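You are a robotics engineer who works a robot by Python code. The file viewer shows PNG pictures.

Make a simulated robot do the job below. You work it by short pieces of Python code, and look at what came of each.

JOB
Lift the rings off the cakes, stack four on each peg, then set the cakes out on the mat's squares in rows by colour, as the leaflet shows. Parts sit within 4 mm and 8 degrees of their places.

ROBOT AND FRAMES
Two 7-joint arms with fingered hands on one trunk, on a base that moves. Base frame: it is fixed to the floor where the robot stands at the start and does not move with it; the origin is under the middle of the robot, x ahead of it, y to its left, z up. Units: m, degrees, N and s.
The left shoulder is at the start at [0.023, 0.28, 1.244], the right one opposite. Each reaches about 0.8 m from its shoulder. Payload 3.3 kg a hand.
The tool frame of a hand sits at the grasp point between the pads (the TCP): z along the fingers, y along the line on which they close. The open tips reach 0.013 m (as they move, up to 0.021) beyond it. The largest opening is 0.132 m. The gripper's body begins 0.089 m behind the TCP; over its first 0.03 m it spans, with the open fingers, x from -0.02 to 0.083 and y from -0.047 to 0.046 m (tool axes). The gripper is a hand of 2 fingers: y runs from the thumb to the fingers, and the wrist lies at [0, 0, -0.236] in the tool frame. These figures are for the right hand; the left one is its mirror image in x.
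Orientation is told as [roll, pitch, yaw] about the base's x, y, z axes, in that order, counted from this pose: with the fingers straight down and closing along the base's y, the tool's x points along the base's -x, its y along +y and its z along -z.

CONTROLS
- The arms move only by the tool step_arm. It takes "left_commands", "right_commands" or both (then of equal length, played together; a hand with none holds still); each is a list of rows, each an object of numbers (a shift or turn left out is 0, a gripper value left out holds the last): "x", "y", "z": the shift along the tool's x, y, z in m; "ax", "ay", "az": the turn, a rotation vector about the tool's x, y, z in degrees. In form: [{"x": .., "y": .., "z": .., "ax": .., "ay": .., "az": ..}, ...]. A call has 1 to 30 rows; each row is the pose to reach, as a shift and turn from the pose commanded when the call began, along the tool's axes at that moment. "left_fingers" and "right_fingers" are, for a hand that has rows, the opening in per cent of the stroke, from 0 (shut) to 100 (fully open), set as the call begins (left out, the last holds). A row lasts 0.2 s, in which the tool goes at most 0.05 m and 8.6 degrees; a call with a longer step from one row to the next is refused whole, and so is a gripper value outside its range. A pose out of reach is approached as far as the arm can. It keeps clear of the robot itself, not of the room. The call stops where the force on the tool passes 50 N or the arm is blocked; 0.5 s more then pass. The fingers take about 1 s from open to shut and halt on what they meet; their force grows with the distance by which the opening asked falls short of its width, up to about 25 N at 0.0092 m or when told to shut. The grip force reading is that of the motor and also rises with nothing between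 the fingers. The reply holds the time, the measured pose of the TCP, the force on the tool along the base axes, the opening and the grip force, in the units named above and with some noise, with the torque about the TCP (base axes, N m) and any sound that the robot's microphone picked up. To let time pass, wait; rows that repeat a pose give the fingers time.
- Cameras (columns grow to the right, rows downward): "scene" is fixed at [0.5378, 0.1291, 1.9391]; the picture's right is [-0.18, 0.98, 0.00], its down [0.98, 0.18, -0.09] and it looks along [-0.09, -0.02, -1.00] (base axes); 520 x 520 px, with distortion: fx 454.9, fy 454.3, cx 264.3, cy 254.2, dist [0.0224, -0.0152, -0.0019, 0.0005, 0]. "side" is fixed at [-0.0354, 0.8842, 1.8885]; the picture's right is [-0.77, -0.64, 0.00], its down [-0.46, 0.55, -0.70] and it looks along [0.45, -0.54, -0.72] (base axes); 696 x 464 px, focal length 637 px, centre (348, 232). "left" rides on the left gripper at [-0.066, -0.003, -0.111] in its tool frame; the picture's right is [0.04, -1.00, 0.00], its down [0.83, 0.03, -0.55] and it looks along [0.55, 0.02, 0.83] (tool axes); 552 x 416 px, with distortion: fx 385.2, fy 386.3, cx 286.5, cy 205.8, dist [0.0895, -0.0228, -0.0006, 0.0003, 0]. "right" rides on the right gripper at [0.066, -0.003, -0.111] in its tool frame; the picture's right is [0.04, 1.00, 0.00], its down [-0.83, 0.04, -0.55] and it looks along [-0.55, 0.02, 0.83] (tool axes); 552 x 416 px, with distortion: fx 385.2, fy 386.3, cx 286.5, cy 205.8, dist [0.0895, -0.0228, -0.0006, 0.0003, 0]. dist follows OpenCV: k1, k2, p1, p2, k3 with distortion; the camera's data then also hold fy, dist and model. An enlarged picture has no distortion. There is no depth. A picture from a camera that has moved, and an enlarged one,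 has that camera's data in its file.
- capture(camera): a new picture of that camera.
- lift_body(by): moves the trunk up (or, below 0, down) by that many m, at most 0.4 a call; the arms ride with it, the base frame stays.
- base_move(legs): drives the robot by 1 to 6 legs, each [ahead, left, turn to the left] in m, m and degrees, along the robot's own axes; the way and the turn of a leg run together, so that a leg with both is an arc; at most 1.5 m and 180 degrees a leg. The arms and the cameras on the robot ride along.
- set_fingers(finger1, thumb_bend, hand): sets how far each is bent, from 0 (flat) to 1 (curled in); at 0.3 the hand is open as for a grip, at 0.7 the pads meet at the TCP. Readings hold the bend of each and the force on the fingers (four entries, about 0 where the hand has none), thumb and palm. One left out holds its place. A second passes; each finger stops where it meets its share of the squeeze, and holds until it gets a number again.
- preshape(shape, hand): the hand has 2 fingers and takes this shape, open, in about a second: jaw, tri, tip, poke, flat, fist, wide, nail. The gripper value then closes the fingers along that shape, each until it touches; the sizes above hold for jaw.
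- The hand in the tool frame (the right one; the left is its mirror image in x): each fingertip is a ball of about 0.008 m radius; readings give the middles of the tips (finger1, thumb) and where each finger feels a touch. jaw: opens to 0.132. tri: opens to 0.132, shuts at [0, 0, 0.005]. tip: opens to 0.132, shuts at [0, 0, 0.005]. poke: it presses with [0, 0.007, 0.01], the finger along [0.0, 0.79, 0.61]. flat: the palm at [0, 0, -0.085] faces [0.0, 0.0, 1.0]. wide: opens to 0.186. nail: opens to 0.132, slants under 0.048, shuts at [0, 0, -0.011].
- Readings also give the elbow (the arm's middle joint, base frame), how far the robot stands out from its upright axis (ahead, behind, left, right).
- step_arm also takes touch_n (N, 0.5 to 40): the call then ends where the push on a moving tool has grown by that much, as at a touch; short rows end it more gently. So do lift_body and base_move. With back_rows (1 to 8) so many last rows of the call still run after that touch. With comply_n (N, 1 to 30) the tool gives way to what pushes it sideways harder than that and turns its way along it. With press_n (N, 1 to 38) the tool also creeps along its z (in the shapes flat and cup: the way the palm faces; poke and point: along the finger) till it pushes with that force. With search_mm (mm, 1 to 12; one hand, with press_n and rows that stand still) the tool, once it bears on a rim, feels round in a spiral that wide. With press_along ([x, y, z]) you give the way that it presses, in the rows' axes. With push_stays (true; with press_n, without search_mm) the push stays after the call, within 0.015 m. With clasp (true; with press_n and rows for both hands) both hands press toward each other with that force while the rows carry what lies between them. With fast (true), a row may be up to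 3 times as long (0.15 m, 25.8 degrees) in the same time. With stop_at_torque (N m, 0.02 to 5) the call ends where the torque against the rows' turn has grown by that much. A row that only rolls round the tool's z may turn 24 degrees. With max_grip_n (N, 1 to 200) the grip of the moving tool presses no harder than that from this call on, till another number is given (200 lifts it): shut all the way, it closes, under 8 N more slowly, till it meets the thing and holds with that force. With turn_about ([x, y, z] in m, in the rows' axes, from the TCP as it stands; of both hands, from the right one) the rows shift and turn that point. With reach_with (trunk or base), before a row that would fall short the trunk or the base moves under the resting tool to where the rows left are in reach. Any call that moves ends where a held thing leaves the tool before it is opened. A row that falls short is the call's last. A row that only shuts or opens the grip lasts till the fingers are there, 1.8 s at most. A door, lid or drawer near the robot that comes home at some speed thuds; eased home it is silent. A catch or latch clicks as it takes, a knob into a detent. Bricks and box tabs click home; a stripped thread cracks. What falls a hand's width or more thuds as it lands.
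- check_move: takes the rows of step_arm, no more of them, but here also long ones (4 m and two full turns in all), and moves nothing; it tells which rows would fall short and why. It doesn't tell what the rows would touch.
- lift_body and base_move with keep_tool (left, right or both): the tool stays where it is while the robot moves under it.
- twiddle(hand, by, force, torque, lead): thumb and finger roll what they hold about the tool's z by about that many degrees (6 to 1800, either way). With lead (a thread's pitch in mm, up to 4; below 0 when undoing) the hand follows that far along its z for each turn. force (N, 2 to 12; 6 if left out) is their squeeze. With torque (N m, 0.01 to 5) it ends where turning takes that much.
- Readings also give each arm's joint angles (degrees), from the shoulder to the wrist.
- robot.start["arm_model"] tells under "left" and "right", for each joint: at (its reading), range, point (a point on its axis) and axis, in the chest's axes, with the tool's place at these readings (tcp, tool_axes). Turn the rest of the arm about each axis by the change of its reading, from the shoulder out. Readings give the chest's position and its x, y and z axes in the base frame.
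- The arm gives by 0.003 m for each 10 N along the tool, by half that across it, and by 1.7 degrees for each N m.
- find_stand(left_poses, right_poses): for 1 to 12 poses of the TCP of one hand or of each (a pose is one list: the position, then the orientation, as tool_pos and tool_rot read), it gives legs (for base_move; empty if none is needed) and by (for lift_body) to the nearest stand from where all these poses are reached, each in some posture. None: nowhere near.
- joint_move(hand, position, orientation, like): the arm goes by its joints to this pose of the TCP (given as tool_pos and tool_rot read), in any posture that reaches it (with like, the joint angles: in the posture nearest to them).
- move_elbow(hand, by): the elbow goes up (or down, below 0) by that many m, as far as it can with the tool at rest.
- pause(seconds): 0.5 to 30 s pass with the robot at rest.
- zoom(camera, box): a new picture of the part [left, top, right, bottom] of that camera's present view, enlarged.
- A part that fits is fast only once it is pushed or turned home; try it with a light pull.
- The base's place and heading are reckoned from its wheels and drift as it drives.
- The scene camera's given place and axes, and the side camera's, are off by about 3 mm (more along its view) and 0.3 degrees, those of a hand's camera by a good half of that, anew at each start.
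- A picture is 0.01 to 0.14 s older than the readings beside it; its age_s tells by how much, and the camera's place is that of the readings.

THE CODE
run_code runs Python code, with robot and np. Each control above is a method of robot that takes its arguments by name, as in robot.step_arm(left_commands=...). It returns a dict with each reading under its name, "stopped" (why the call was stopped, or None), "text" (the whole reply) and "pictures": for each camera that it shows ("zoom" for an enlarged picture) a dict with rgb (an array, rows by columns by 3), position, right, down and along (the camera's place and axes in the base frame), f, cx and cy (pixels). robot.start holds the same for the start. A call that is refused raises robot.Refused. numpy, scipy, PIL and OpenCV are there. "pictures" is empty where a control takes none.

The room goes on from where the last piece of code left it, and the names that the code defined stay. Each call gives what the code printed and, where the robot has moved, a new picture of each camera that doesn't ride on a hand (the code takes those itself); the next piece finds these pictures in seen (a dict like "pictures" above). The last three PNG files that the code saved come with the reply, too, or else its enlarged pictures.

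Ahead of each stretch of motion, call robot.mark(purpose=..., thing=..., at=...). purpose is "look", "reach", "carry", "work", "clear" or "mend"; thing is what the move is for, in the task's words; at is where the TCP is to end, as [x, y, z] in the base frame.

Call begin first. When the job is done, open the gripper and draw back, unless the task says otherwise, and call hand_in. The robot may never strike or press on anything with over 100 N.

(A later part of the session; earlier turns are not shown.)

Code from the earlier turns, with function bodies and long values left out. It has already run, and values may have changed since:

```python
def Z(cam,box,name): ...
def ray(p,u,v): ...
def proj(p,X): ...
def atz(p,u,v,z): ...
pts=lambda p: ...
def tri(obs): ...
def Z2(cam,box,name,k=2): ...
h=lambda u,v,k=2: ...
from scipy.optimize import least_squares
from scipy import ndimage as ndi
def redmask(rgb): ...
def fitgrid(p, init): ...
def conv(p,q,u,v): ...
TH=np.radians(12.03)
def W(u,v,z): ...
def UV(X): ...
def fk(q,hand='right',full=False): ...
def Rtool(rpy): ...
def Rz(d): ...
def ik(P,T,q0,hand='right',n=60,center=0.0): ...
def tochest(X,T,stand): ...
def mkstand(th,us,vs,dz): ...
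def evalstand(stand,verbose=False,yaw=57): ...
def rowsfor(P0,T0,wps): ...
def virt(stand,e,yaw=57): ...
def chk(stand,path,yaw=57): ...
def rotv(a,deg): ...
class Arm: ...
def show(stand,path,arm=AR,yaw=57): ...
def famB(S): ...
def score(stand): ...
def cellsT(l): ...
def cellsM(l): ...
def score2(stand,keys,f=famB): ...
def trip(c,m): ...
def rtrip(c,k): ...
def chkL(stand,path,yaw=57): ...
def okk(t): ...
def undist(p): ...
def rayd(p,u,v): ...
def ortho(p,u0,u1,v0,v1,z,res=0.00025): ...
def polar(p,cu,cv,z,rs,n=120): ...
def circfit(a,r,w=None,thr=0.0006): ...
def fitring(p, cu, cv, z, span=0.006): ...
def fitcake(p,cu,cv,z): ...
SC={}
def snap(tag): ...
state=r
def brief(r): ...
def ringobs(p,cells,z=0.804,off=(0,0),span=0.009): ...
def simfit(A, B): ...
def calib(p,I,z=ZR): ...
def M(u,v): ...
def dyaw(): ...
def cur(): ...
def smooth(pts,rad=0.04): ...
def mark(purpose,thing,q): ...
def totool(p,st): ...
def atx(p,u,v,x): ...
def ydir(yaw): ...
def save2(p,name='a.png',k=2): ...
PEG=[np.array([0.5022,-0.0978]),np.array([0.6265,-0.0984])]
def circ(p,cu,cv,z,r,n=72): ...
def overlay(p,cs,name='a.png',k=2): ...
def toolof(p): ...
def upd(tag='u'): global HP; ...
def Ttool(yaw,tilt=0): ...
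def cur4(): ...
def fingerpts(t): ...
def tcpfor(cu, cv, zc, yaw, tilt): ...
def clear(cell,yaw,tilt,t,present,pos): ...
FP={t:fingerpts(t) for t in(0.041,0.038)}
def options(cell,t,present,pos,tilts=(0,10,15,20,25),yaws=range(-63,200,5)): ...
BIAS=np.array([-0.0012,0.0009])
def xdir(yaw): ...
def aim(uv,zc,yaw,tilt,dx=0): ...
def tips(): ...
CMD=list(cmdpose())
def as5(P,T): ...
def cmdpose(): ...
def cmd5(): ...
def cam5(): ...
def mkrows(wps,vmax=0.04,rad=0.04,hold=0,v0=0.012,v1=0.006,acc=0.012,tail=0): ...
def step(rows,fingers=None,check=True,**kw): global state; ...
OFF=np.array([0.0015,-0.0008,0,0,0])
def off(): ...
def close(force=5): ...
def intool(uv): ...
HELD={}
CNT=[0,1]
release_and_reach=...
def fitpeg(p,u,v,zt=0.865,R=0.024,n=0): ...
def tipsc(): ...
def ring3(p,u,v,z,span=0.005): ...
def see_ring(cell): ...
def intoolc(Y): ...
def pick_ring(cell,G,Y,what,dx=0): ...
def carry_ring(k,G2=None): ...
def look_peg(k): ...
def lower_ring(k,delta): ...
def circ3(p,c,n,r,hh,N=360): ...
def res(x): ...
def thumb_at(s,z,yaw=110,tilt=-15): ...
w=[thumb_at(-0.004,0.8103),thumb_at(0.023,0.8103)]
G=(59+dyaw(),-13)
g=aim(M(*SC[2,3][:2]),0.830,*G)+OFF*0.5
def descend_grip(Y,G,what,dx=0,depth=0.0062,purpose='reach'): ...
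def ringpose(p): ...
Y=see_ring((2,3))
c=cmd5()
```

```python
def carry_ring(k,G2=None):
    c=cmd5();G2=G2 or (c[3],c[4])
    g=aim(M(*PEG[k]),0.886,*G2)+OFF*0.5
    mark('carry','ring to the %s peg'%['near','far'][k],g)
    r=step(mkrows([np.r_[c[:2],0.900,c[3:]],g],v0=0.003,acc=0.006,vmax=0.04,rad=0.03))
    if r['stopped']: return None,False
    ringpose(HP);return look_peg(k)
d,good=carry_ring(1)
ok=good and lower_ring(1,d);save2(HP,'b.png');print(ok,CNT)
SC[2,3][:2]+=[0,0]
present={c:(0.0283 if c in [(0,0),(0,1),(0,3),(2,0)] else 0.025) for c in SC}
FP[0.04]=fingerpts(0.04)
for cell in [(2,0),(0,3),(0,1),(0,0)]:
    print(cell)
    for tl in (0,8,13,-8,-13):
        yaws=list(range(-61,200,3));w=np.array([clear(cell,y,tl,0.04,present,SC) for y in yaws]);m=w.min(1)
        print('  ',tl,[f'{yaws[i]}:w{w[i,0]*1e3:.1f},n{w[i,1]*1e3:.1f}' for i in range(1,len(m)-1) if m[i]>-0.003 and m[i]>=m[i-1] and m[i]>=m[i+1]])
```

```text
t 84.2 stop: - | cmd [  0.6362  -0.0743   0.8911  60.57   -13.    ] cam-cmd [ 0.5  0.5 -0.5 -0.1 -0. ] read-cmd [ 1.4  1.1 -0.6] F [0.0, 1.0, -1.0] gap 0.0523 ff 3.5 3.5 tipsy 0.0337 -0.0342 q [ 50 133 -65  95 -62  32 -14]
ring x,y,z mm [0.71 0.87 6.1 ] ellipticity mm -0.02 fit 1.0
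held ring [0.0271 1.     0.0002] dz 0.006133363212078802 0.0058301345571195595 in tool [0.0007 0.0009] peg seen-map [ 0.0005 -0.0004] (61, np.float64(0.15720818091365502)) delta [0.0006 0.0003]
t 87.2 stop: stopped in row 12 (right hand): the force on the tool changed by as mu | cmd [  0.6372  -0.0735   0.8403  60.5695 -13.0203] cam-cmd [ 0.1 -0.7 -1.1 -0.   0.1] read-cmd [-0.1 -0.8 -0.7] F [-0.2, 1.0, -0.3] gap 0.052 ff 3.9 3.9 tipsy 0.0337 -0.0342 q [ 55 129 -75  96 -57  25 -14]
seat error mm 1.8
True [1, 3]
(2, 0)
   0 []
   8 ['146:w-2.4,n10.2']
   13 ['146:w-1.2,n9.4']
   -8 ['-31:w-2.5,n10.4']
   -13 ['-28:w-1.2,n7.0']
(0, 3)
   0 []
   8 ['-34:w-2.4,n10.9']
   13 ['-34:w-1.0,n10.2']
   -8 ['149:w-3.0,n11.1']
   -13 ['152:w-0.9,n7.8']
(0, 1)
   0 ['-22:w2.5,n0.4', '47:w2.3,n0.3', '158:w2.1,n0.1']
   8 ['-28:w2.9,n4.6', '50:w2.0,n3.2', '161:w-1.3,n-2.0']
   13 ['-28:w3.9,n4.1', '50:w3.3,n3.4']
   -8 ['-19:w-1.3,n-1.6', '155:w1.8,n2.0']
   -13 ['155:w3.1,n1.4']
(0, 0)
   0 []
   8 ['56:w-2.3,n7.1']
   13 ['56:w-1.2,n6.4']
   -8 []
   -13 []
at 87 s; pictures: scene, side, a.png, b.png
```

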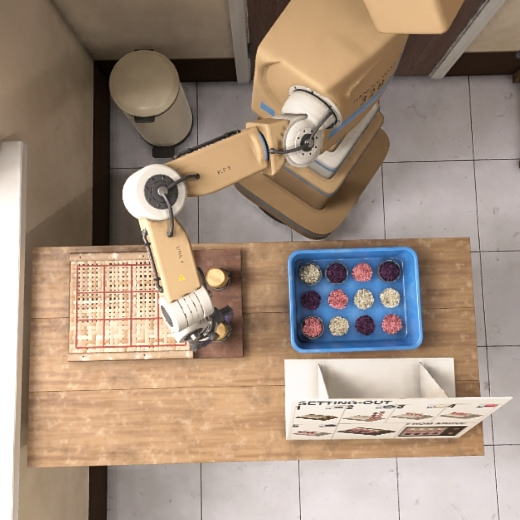

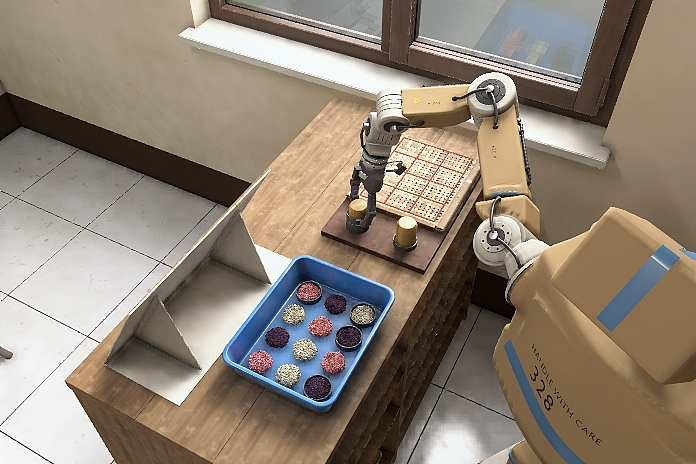

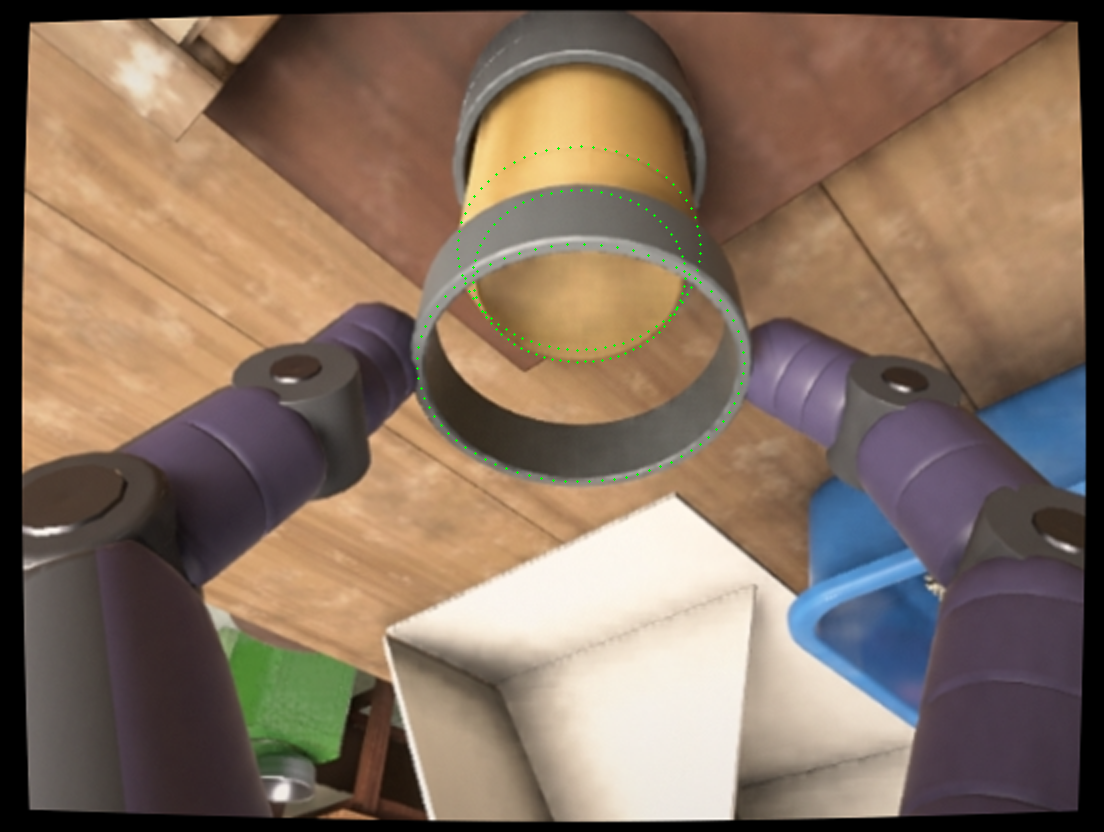

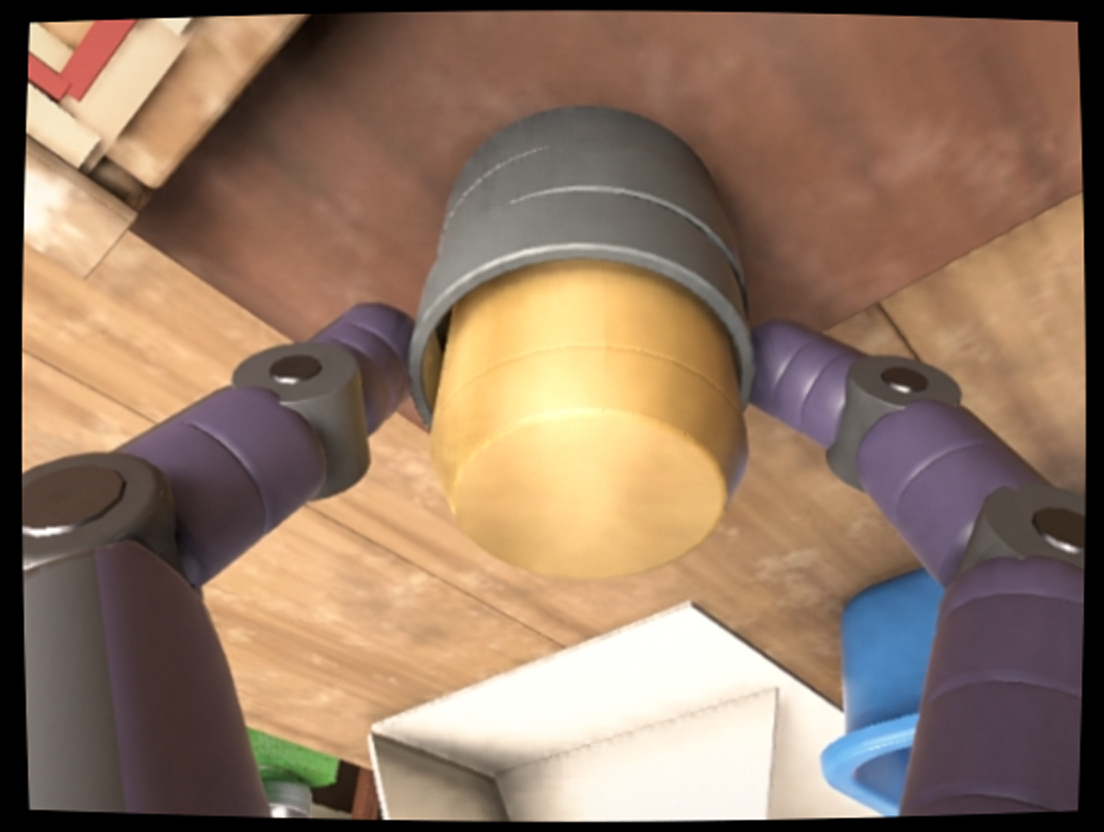

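```python
HR=0.0145;BIAS[:]=[0.0008,0.0005];OFF=np.array([0.0006,-0.0004,0,0,0])
def pick_ring(cell,G,Y,what,dx=0):
    descend_grip(Y,G,what,dx=dx,depth=0.0061)
    Y=see_ring(cell);e=intoolc(Y)-BIAS;dep=Y[2]-tipsc()[2];print('err in tool',e,'depth',dep);save2(HP,'b.png')
    if dep<0.005 or abs(e[0]-dx)>0.0012 or abs(e[1])>0.002: print('CHECK');return False
    close(4);print(state.get('right_touch'));ringpose(HP)
    if not 0.048<state['right_finger_gap']<0.057: print('GAP');return False
    Y=see_ring(cell);HELD['dz']=Y[2]-tipsc()[2];return True
G=release_and_reach((2,0),-30,-14,47.5,'ring on the pink cake in the far right corner')
Y=see_ring((2,0))
okp=pick_ring((2,0),G,Y,'ring on the pink cake in the far right corner')
```

```text
t 88.1 stop: - | cmd [  0.6372  -0.0735   0.8403  60.5695 -13.0203] cam-cmd [ 0.1 -0.6 -1.  -0.   0.1] read-cmd [ 0.  -0.8 -0.5] F [0.1, 0.9, -0.4] gap 0.0615 ff 0.1 0.0 tipsy 0.0396 -0.0388 q [ 55 129 -75  96 -57  25 -14]
t 92.0 stop: - | cmd [  0.6318   0.1575   0.845  -28.43   -14.    ] cam-cmd [-1.   0.6 -0.3  0.1  0.3] read-cmd [ 0.4  0.5 -1.1] F [0.3, 0.7, -0.8] gap 0.0624 ff 0.1 0.1 tipsy 0.0396 -0.04 q [-18 127   3 112 -66  13 131]
ring fit [0.0271 0.9583 0.0001] in cmd frame [0.6334 0.1588 0.7996] off map [0.0016 0.0008] in tool [0.0009 0.0021]
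t 94.4 stop: - | cmd [  0.6328   0.1587   0.7986 -28.43   -14.    ] cam-cmd [-0.1 -0.9 -1.   0.   0.2] read-cmd [ 0.   0.  -0.3] F [0.5, 0.5, 1.0] gap 0.0619 ff 0.9 0.0 tipsy 0.0396 -0.04 q [-27 124   5 111 -61   7 132]
ring fit [0.0269 1.     0.0001] in cmd frame [0.6327 0.1599 0.7995] off map [0.0009 0.002 ] in tool [0.0021 0.0009]
err in tool [0.0013 0.0004] depth 0.0059356350460433305
CHECK
at 94 s; pictures: scene, side, a.png, b.png
```

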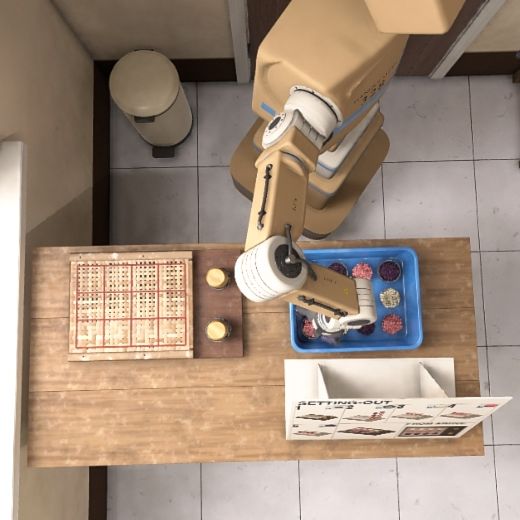

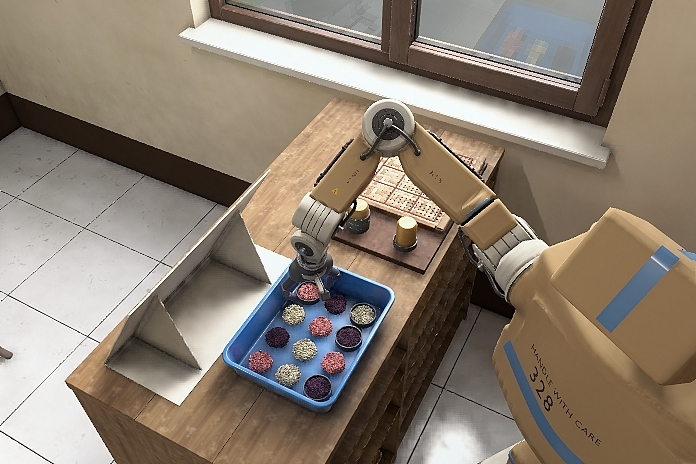

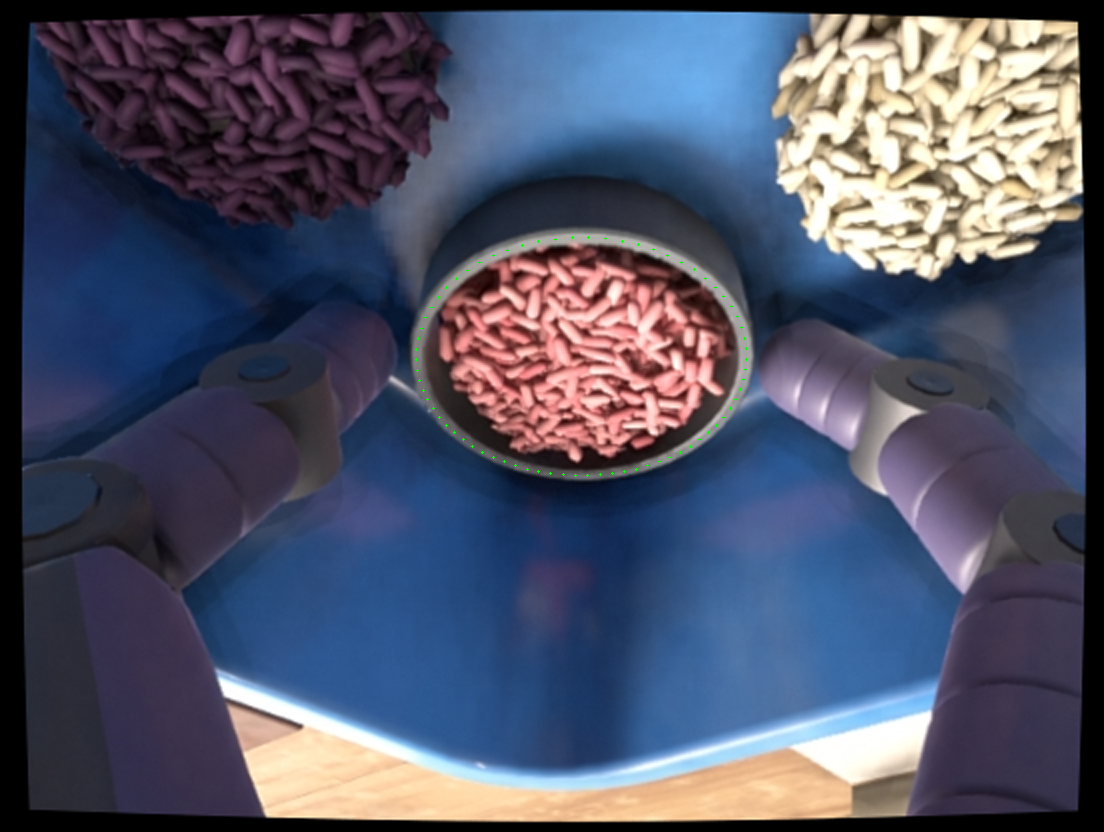

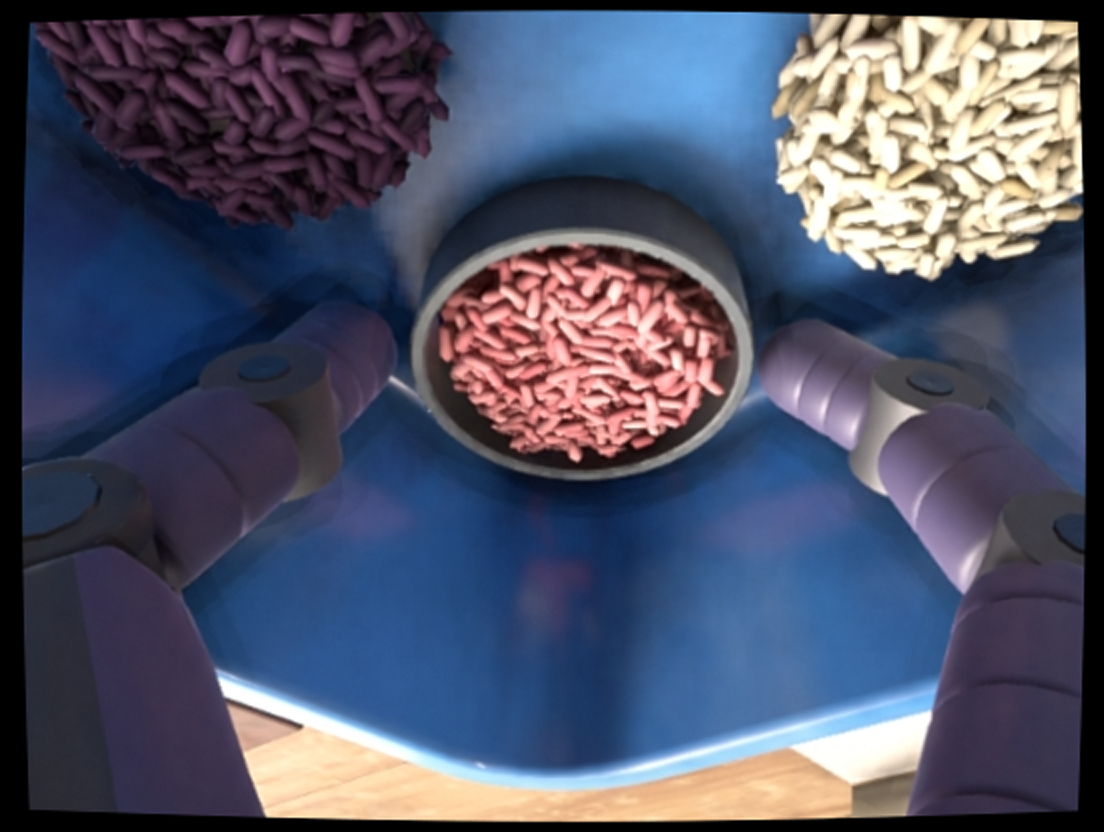

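```python
def close_on(Y,force=4,dx=0):
    e=intoolc(Y)-BIAS-[dx,0];c=cmd5();d=e[0]*xdir(c[3])+e[1]*ydir(c[3])
    if np.linalg.norm(d)<0.0005:d*=0
    rows=rowsfor(CMD[0],CMD[1],[(CMD[0]+W(d[0],d[1],0),CMD[1])])*2
    return step(rows,fingers=0,max_grip_n=force,check=False)
def finish_pick(cell,Y):
    close_on(Y);print(state.get('right_touch'));ringpose(HP)
    if not 0.048<state['right_finger_gap']<0.057: print('GAP');return False
    Y=see_ring(cell);HELD['dz']=Y[2]-tipsc()[2];return abs(intoolc(Y)[0]-BIAS[0])<0.0016
def pick_ring(cell,G,Y,what):
    descend_grip(Y,G,what,depth=0.0061)
    Y=see_ring(cell);e=intoolc(Y)-BIAS;dep=Y[2]-tipsc()[2];print('err in tool',e,'depth',dep);save2(HP,'b.png')
    if dep<0.005 or abs(e[0])>0.0025 or abs(e[1])>0.0025: print('CHECK');return False
    return finish_pick(cell,Y)
Y=see_ring((2,0))
if finish_pick((2,0),Y):
    d,good=carry_ring(1)
    ok=good and lower_ring(1,d);save2(HP,'b.png');print(ok,CNT)
```

```text
ring fit [0.0269 1.     0.0001] in cmd frame [0.6327 0.1599 0.7995] off map [0.0009 0.002 ] in tool [0.0021 0.0009]
t 95.3 stop: - | cmd [  0.6321   0.1598   0.7986 -28.43   -14.    ] cam-cmd [ 0.3 -2.3 -1.2  0.1  0.2] read-cmd [-0.9 -0.8 -0.9] F [0.5, -0.7, 0.7] gap 0.0536 ff 3.6 2.3 tipsy 0.0357 -0.0335 q [-27 124   5 111 -61   7 132]
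[[0.0007, 0.032, 0.0081], [0.0013, -0.0269, 0.0034]]
ring x,y,z mm [0.95 1.48 5.83] ellipticity mm 0.16 fit 1.0
ring fit [0.0268 1.     0.0001] in cmd frame [0.6333 0.1608 0.7994] off map [0.0014 0.0028] in tool [0.001  0.0015]
t 99.4 stop: - | cmd [  0.6355  -0.0731   0.891  -28.43   -14.    ] cam-cmd [ 0.1 -0.1  0.1  0.   0.2] read-cmd [-0.4  0.1  0.1] F [0.5, 0.2, 0.0] gap 0.0535 ff 3.2 3.2 tipsy 0.035 -0.0341 q [ 35 134 -54 108 -64  16  90]
ring x,y,z mm [0.87 1.1  6.13] ellipticity mm -0.01 fit 1.0
held ring [0.0271 1.     0.0002] dz 0.006135400607039765 0.005823289590571101 in tool [0.0009 0.0011] peg seen-map [0.0016 0.0004] (38, np.float64(0.2411396210613231)) delta [0.001  0.0001]
t 101.8 stop: stopped in row 9 (right hand): the force on the tool changed by as muc | cmd [  0.6361  -0.0731   0.8547 -28.4277 -14.003 ] cam-cmd [-1.  -1.7 -1.5  0.   0.3] read-cmd [ 1.7  0.2 -0.7] F [-0.2, -0.1, 0.3] gap 0.0535 ff 3.5 3.2 tipsy 0.035 -0.0341 q [ 37 130 -60 108 -61  11  91]
seat error mm 0.7
True [1, 4]
at 102 s; pictures: scene, side, a.png, b.png
```

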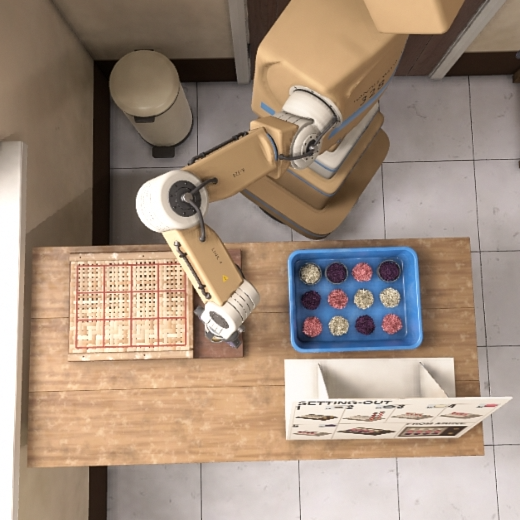

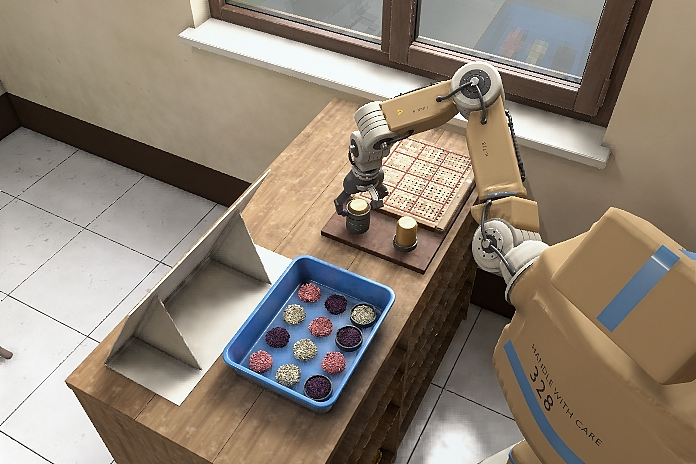

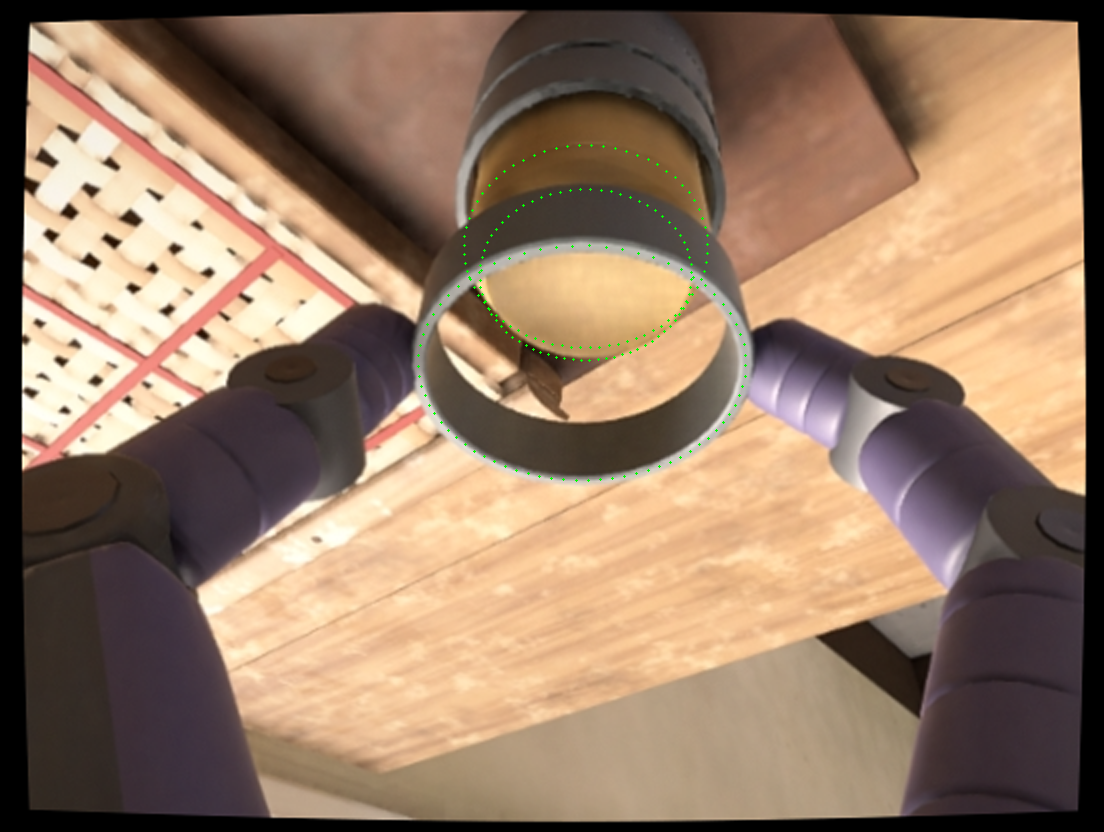

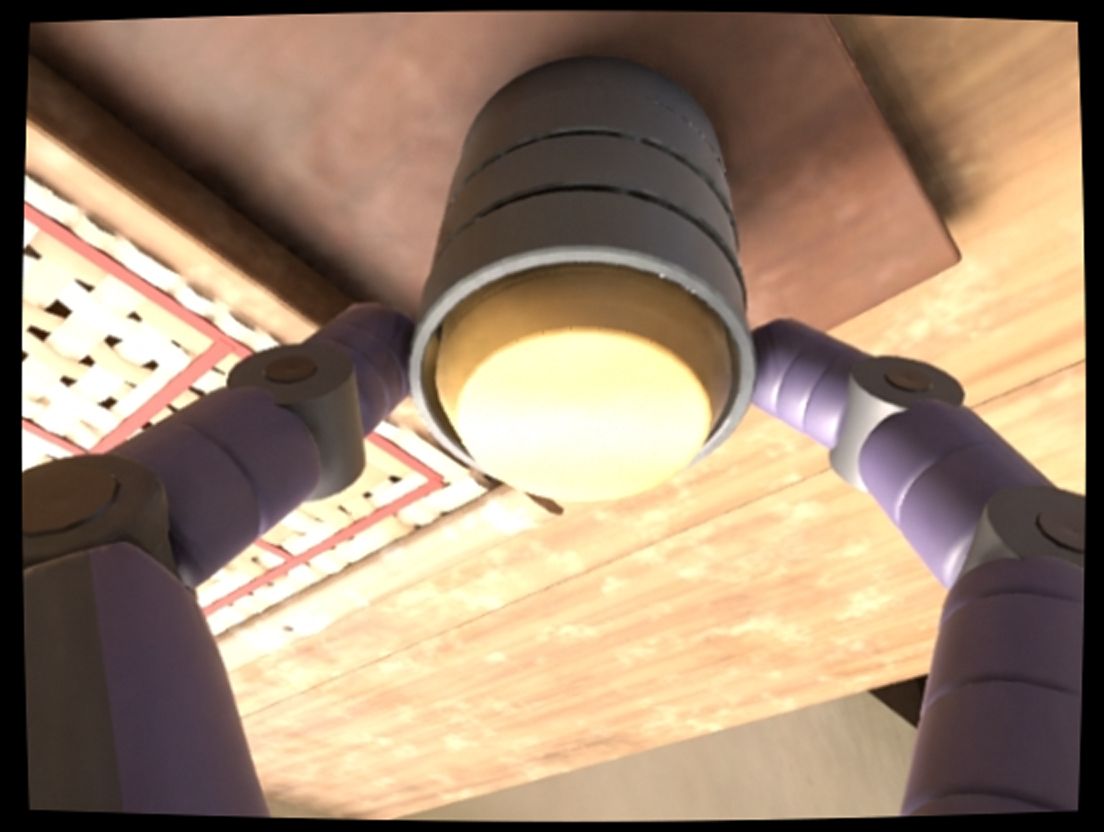

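```python
BIAS[:]=[0.0002,0.0008]
nm='ring on the purple cake in the near left corner'
G=release_and_reach((0,3),-34,14,47.5,nm)
Y=see_ring((0,3))
if pick_ring((0,3),G,Y,nm):
    c=cmd5()
    d,good=carry_ring(0)
    ok=good and lower_ring(0,d);save2(HP,'b.png');print(ok,CNT)
```

```text
t 102.8 stop: - | cmd [  0.6361  -0.0731   0.8547 -28.4277 -14.003 ] cam-cmd [-0.8 -2.  -1.5 -0.   0.3] read-cmd [ 1.9 -0.  -0.7] F [0.5, 0.6, -0.5] gap 0.0616 ff 0.0 0.0 tipsy 0.0391 -0.0396 q [ 37 130 -60 108 -61  11  91]
t 106.8 stop: - | cmd [  0.4932   0.3484   0.845  -32.43    14.    ] cam-cmd [ 0.3 -0.1  0.3 -0.1  0.1] read-cmd [-0.   0.6  0.9] F [0.8, 0.3, 0.3] gap 0.062 ff 0.0 0.1 tipsy 0.0391 -0.0396 q [-36 132  30 112 -47  28 159]
ring fit [0.027  1.     0.0001] in cmd frame [0.4934 0.3516 0.7986] off map [0.0012 0.0012] in tool [0.0009 0.0024]
t 109.2 stop: - | cmd [  0.4938   0.35     0.7976 -32.43    14.    ] cam-cmd [ 0.5 -0.4  0.   0.   0.2] read-cmd [0.  0.2 1.7] F [-0.2, -0.2, 2.1] gap 0.0615 ff 2.0 0.0 tipsy 0.0391 -0.0396 q [-44 132  29 111 -42  21 158]
ring fit [0.027  1.     0.0001] in cmd frame [0.4936 0.3518 0.7986] off map [0.0014 0.0014] in tool [0.0002 0.0011]
err in tool [-0.      0.0003] depth 0.006039203461151832
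t 110.2 stop: - | cmd [  0.4938   0.35     0.7976 -32.43    14.    ] cam-cmd [ 0.3 -0.6 -0.1 -0.   0.2] read-cmd [-0.1  0.1  1.7] F [0.0, 0.3, 1.0] gap 0.0542 ff 4.5 3.1 tipsy 0.0353 -0.0349 q [-44 132  29 111 -42  21 158]
[[-0.0001, 0.031, 0.008], [0.0001, -0.0283, 0.004]]
ring x,y,z mm [0.27 1.23 6.27] ellipticity mm 0.03 fit 1.0
ring fit [0.027  1.     0.0001] in cmd frame [0.4936 0.352  0.7988] off map [0.0015 0.0016] in tool [0.0003 0.0013]
t 115.2 stop: - | cmd [  0.512   -0.0774   0.891  -32.43    14.    ] cam-cmd [-0.1 -1.8  0.2 -0.2  0. ] read-cmd [ 0.6 -0.1  0.4] F [1.0, 0.4, -0.5] gap 0.0527 ff 3.2 3.1 tipsy 0.0353 -0.0345 q [ 46 141 -69 106 -69  44  77]
ring x,y,z mm [0.05 0.82 6.19] ellipticity mm 0.02 fit 1.0
held ring [0.027  1.     0.0001] dz 0.006185555307768431 0.006262885868483559 in tool [0.     0.0008] peg seen-map [0.0005 0.0007] (107, np.float64(0.5570559149442659)) delta [0.0001 0.0009]
False [1, 4]
at 115 s; pictures: scene, side, a.png, b.png
```

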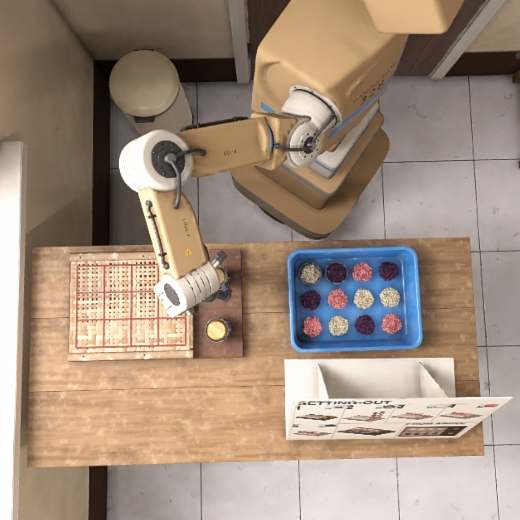

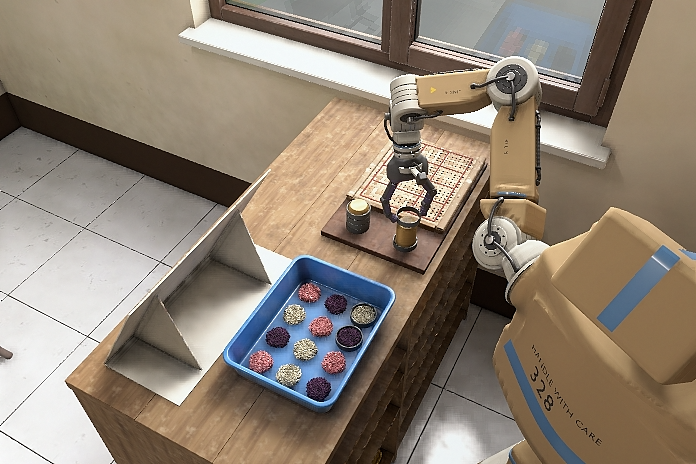

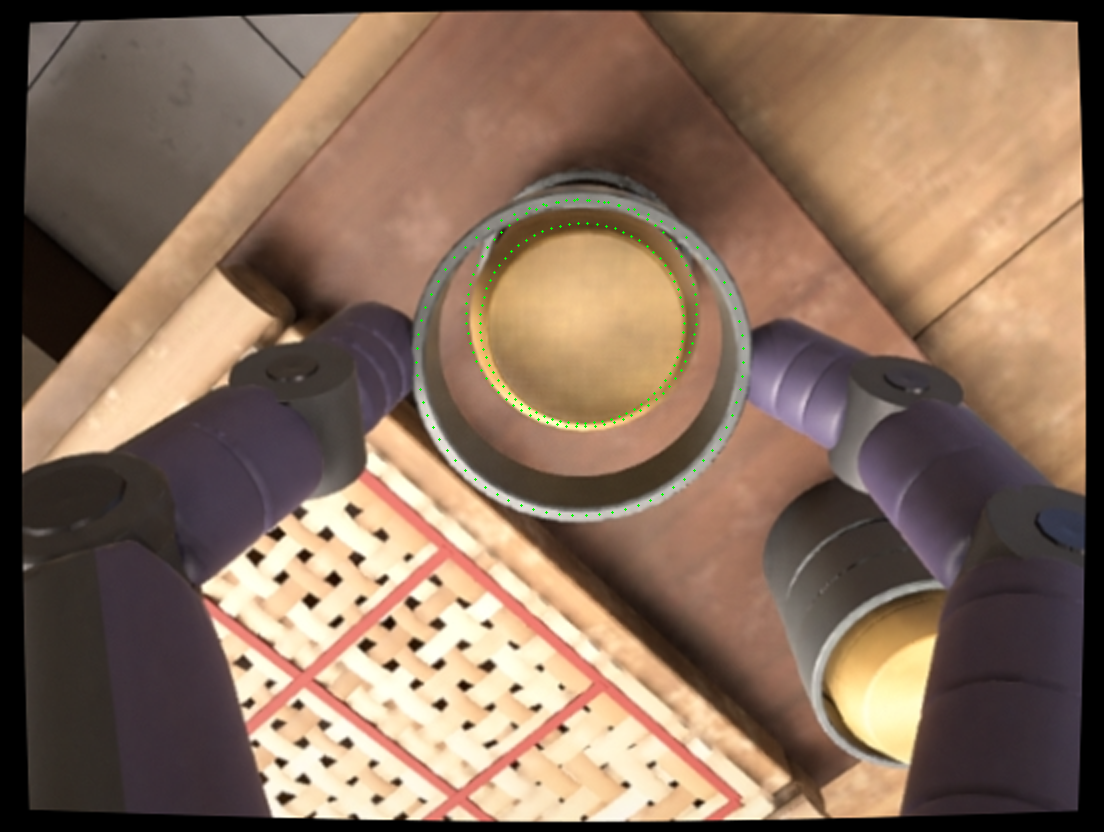

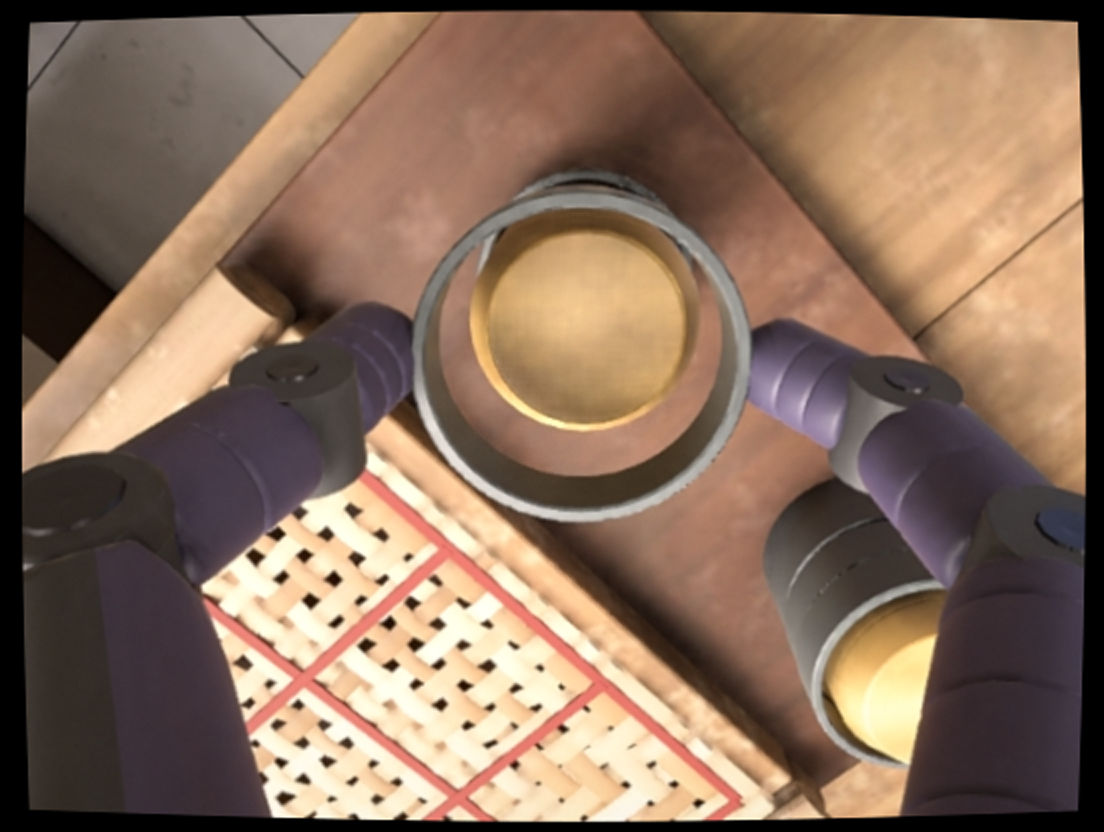

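```python
def look_peg(k):
    p=dict(HP);p['position']=HP['position']+W(*(tipsc()-tips()))
    tp=tipsc();X,fr=ring3(p,tp[0],tp[1],tp[2]+HELD['dz'])
    pg=M(*PEG[k]);x=fitpeg(p,*pg,n=CNT[k])
    print('held ring',fr[2:],'in tool',intoolc(X),'peg seen-map',x[0]-pg,x[1:3],'delta',x[0]-X[:2])
    good=x[1]>30 and x[2]<0.7 and np.linalg.norm(x[0]-pg)<0.003 and fr[3]>0.8
    overlay(p,[(*x[0],0.865,0.0202),(*x[0],0.857,0.024),(*X,0.027)])
    return x[0]-X[:2],good
def pick_ring(cell,G,Y,what):
    descend_grip(Y,G,what,depth=0.0057)
    Y=see_ring(cell);e=intoolc(Y)-BIAS;dep=Y[2]-tipsc()[2];print('err in tool',e,'depth',dep);save2(HP,'c.png')
    if dep<0.0047 or abs(e[0])>0.0025 or abs(e[1])>0.0025: print('CHECK');return False
    return finish_pick(cell,Y)
ok=lower_ring(0,d);print(ok,CNT)
if ok:
    nm='ring on the purple cake in the near row'
    G=release_and_reach((0,1),-28,8,48,nm)
    Y=see_ring((0,1))
    if pick_ring((0,1),G,Y,nm):
        d,good=carry_ring(0)
        ok=good and lower_ring(0,d);save2(HP,'b.png');print(ok,CNT)
```

```text
t 118.8 stop: stopped in row 15 (right hand): the force on the tool changed by as mu | cmd [  0.5125  -0.0778   0.8244 -32.4272  13.9908] cam-cmd [-0.2 -0.4 -0.5 -0.2  0.1] read-cmd [-0.1  1.1  0.2] F [-0.1, 0.4, 0.7] gap 0.0527 ff 3.5 3.2 tipsy 0.0353 -0.0345 q [ 52 135 -80 108 -63  34  80]
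seat error mm -0.2
True [2, 4]
t 119.7 stop: - | cmd [  0.5125  -0.0778   0.8244 -32.4272  13.9908] cam-cmd [-0.2 -0.4 -0.3 -0.2  0.1] read-cmd [-0.2  1.   0.3] F [-0.8, -0.2, 0.0] gap 0.0623 ff 0.0 0.0 tipsy 0.0387 -0.0398 q [ 52 135 -80 108 -63  34  80]
t 123.2 stop: - | cmd [  0.4985   0.2173   0.8451 -26.43     8.    ] cam-cmd [-0.6  0.1 -1.6 -0.1  0.1] read-cmd [ 0.5  0.6 -0.7] F [-0.5, 0.1, -0.3] gap 0.0626 ff 0.1 0.0 tipsy 0.0387 -0.0398 q [ -7 120   6 129 -59  23 144]
ring fit [0.0269 1.     0.0001] in cmd frame [0.4993 0.2181 0.7994] off map [ 0.0017 -0.0007] in tool [-0.0009  0.0012]
t 125.6 stop: - | cmd [  0.4996   0.2169   0.7988 -26.43     8.    ] cam-cmd [-0.6  0.8 -1.3 -0.1  0.2] read-cmd [0.3 1.8 0.3] F [0.8, 0.2, 0.3] gap 0.0626 ff 0.1 0.0 tipsy 0.0387 -0.0398 q [-17 117   6 128 -55  15 143]
ring fit [0.0267 1.     0.0001] in cmd frame [0.4986 0.2182 0.7988] off map [ 0.001  -0.0006] in tool [0.0008 0.0004]
err in tool [ 0.0006 -0.0004] depth 0.00507077329794825
t 126.8 stop: - | cmd [  0.4988   0.217    0.7988 -26.43     8.    ] cam-cmd [-0.5  0.1 -1.4 -0.1  0.1] read-cmd [-0.4  1.  -0.7] F [-0.1, -0.2, -1.2] gap 0.0523 ff 3.5 3.5 tipsy 0.0339 -0.0343 q [-17 117   6 129 -55  14 143]
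[[-0.001, 0.0276, 0.0051], [0.0007, -0.0278, 0.0049]]
ring x,y,z mm [0.85 0.53 5.4 ] ellipticity mm -0.01 fit 1.0
ring fit [0.0268 1.     0.0001] in cmd frame [0.4979 0.2184 0.7991] off map [ 0.0003 -0.0004] in tool [0.0008 0.0005]
t 130.5 stop: - | cmd [  0.5118  -0.077    0.8911 -26.43     8.    ] cam-cmd [-0.9  0.4 -0.2 -0.1  0.2] read-cmd [0.4 1.4 0.4] F [0.4, -0.5, 0.7] gap 0.0519 ff 3.4 3.3 tipsy 0.0339 -0.0343 q [ 49 143 -66 113 -71  36  77]
ring x,y,z mm [0.61 0.6  5.27] ellipticity mm -0.01 fit 1.0
held ring [0.027  1.     0.0001] in tool [0.0006 0.0006] peg seen-map [ 0.0014 -0.0002] (88, np.float64(0.24316359828922451)) delta [ 0.0015 -0.    ]
t 133.5 stop: stopped in row 12 (right hand): the force on the tool changed by as mu | cmd [  0.5131  -0.0766   0.841  -26.4331   8.0064] cam-cmd [ 0.  -0.3 -0.6 -0.1  0.1] read-cmd [ 0.8 -0.4 -0.8] F [0.0, 0.0, 1.5] gap 0.0487 ff 3.7 3.6 tipsy 0.0333 -0.0326 q [ 54 138 -75 114 -66  28  78]
seat error mm 0.9
True [3, 4]
at 133 s; pictures: scene, side, c.png, a.png, b.png
```

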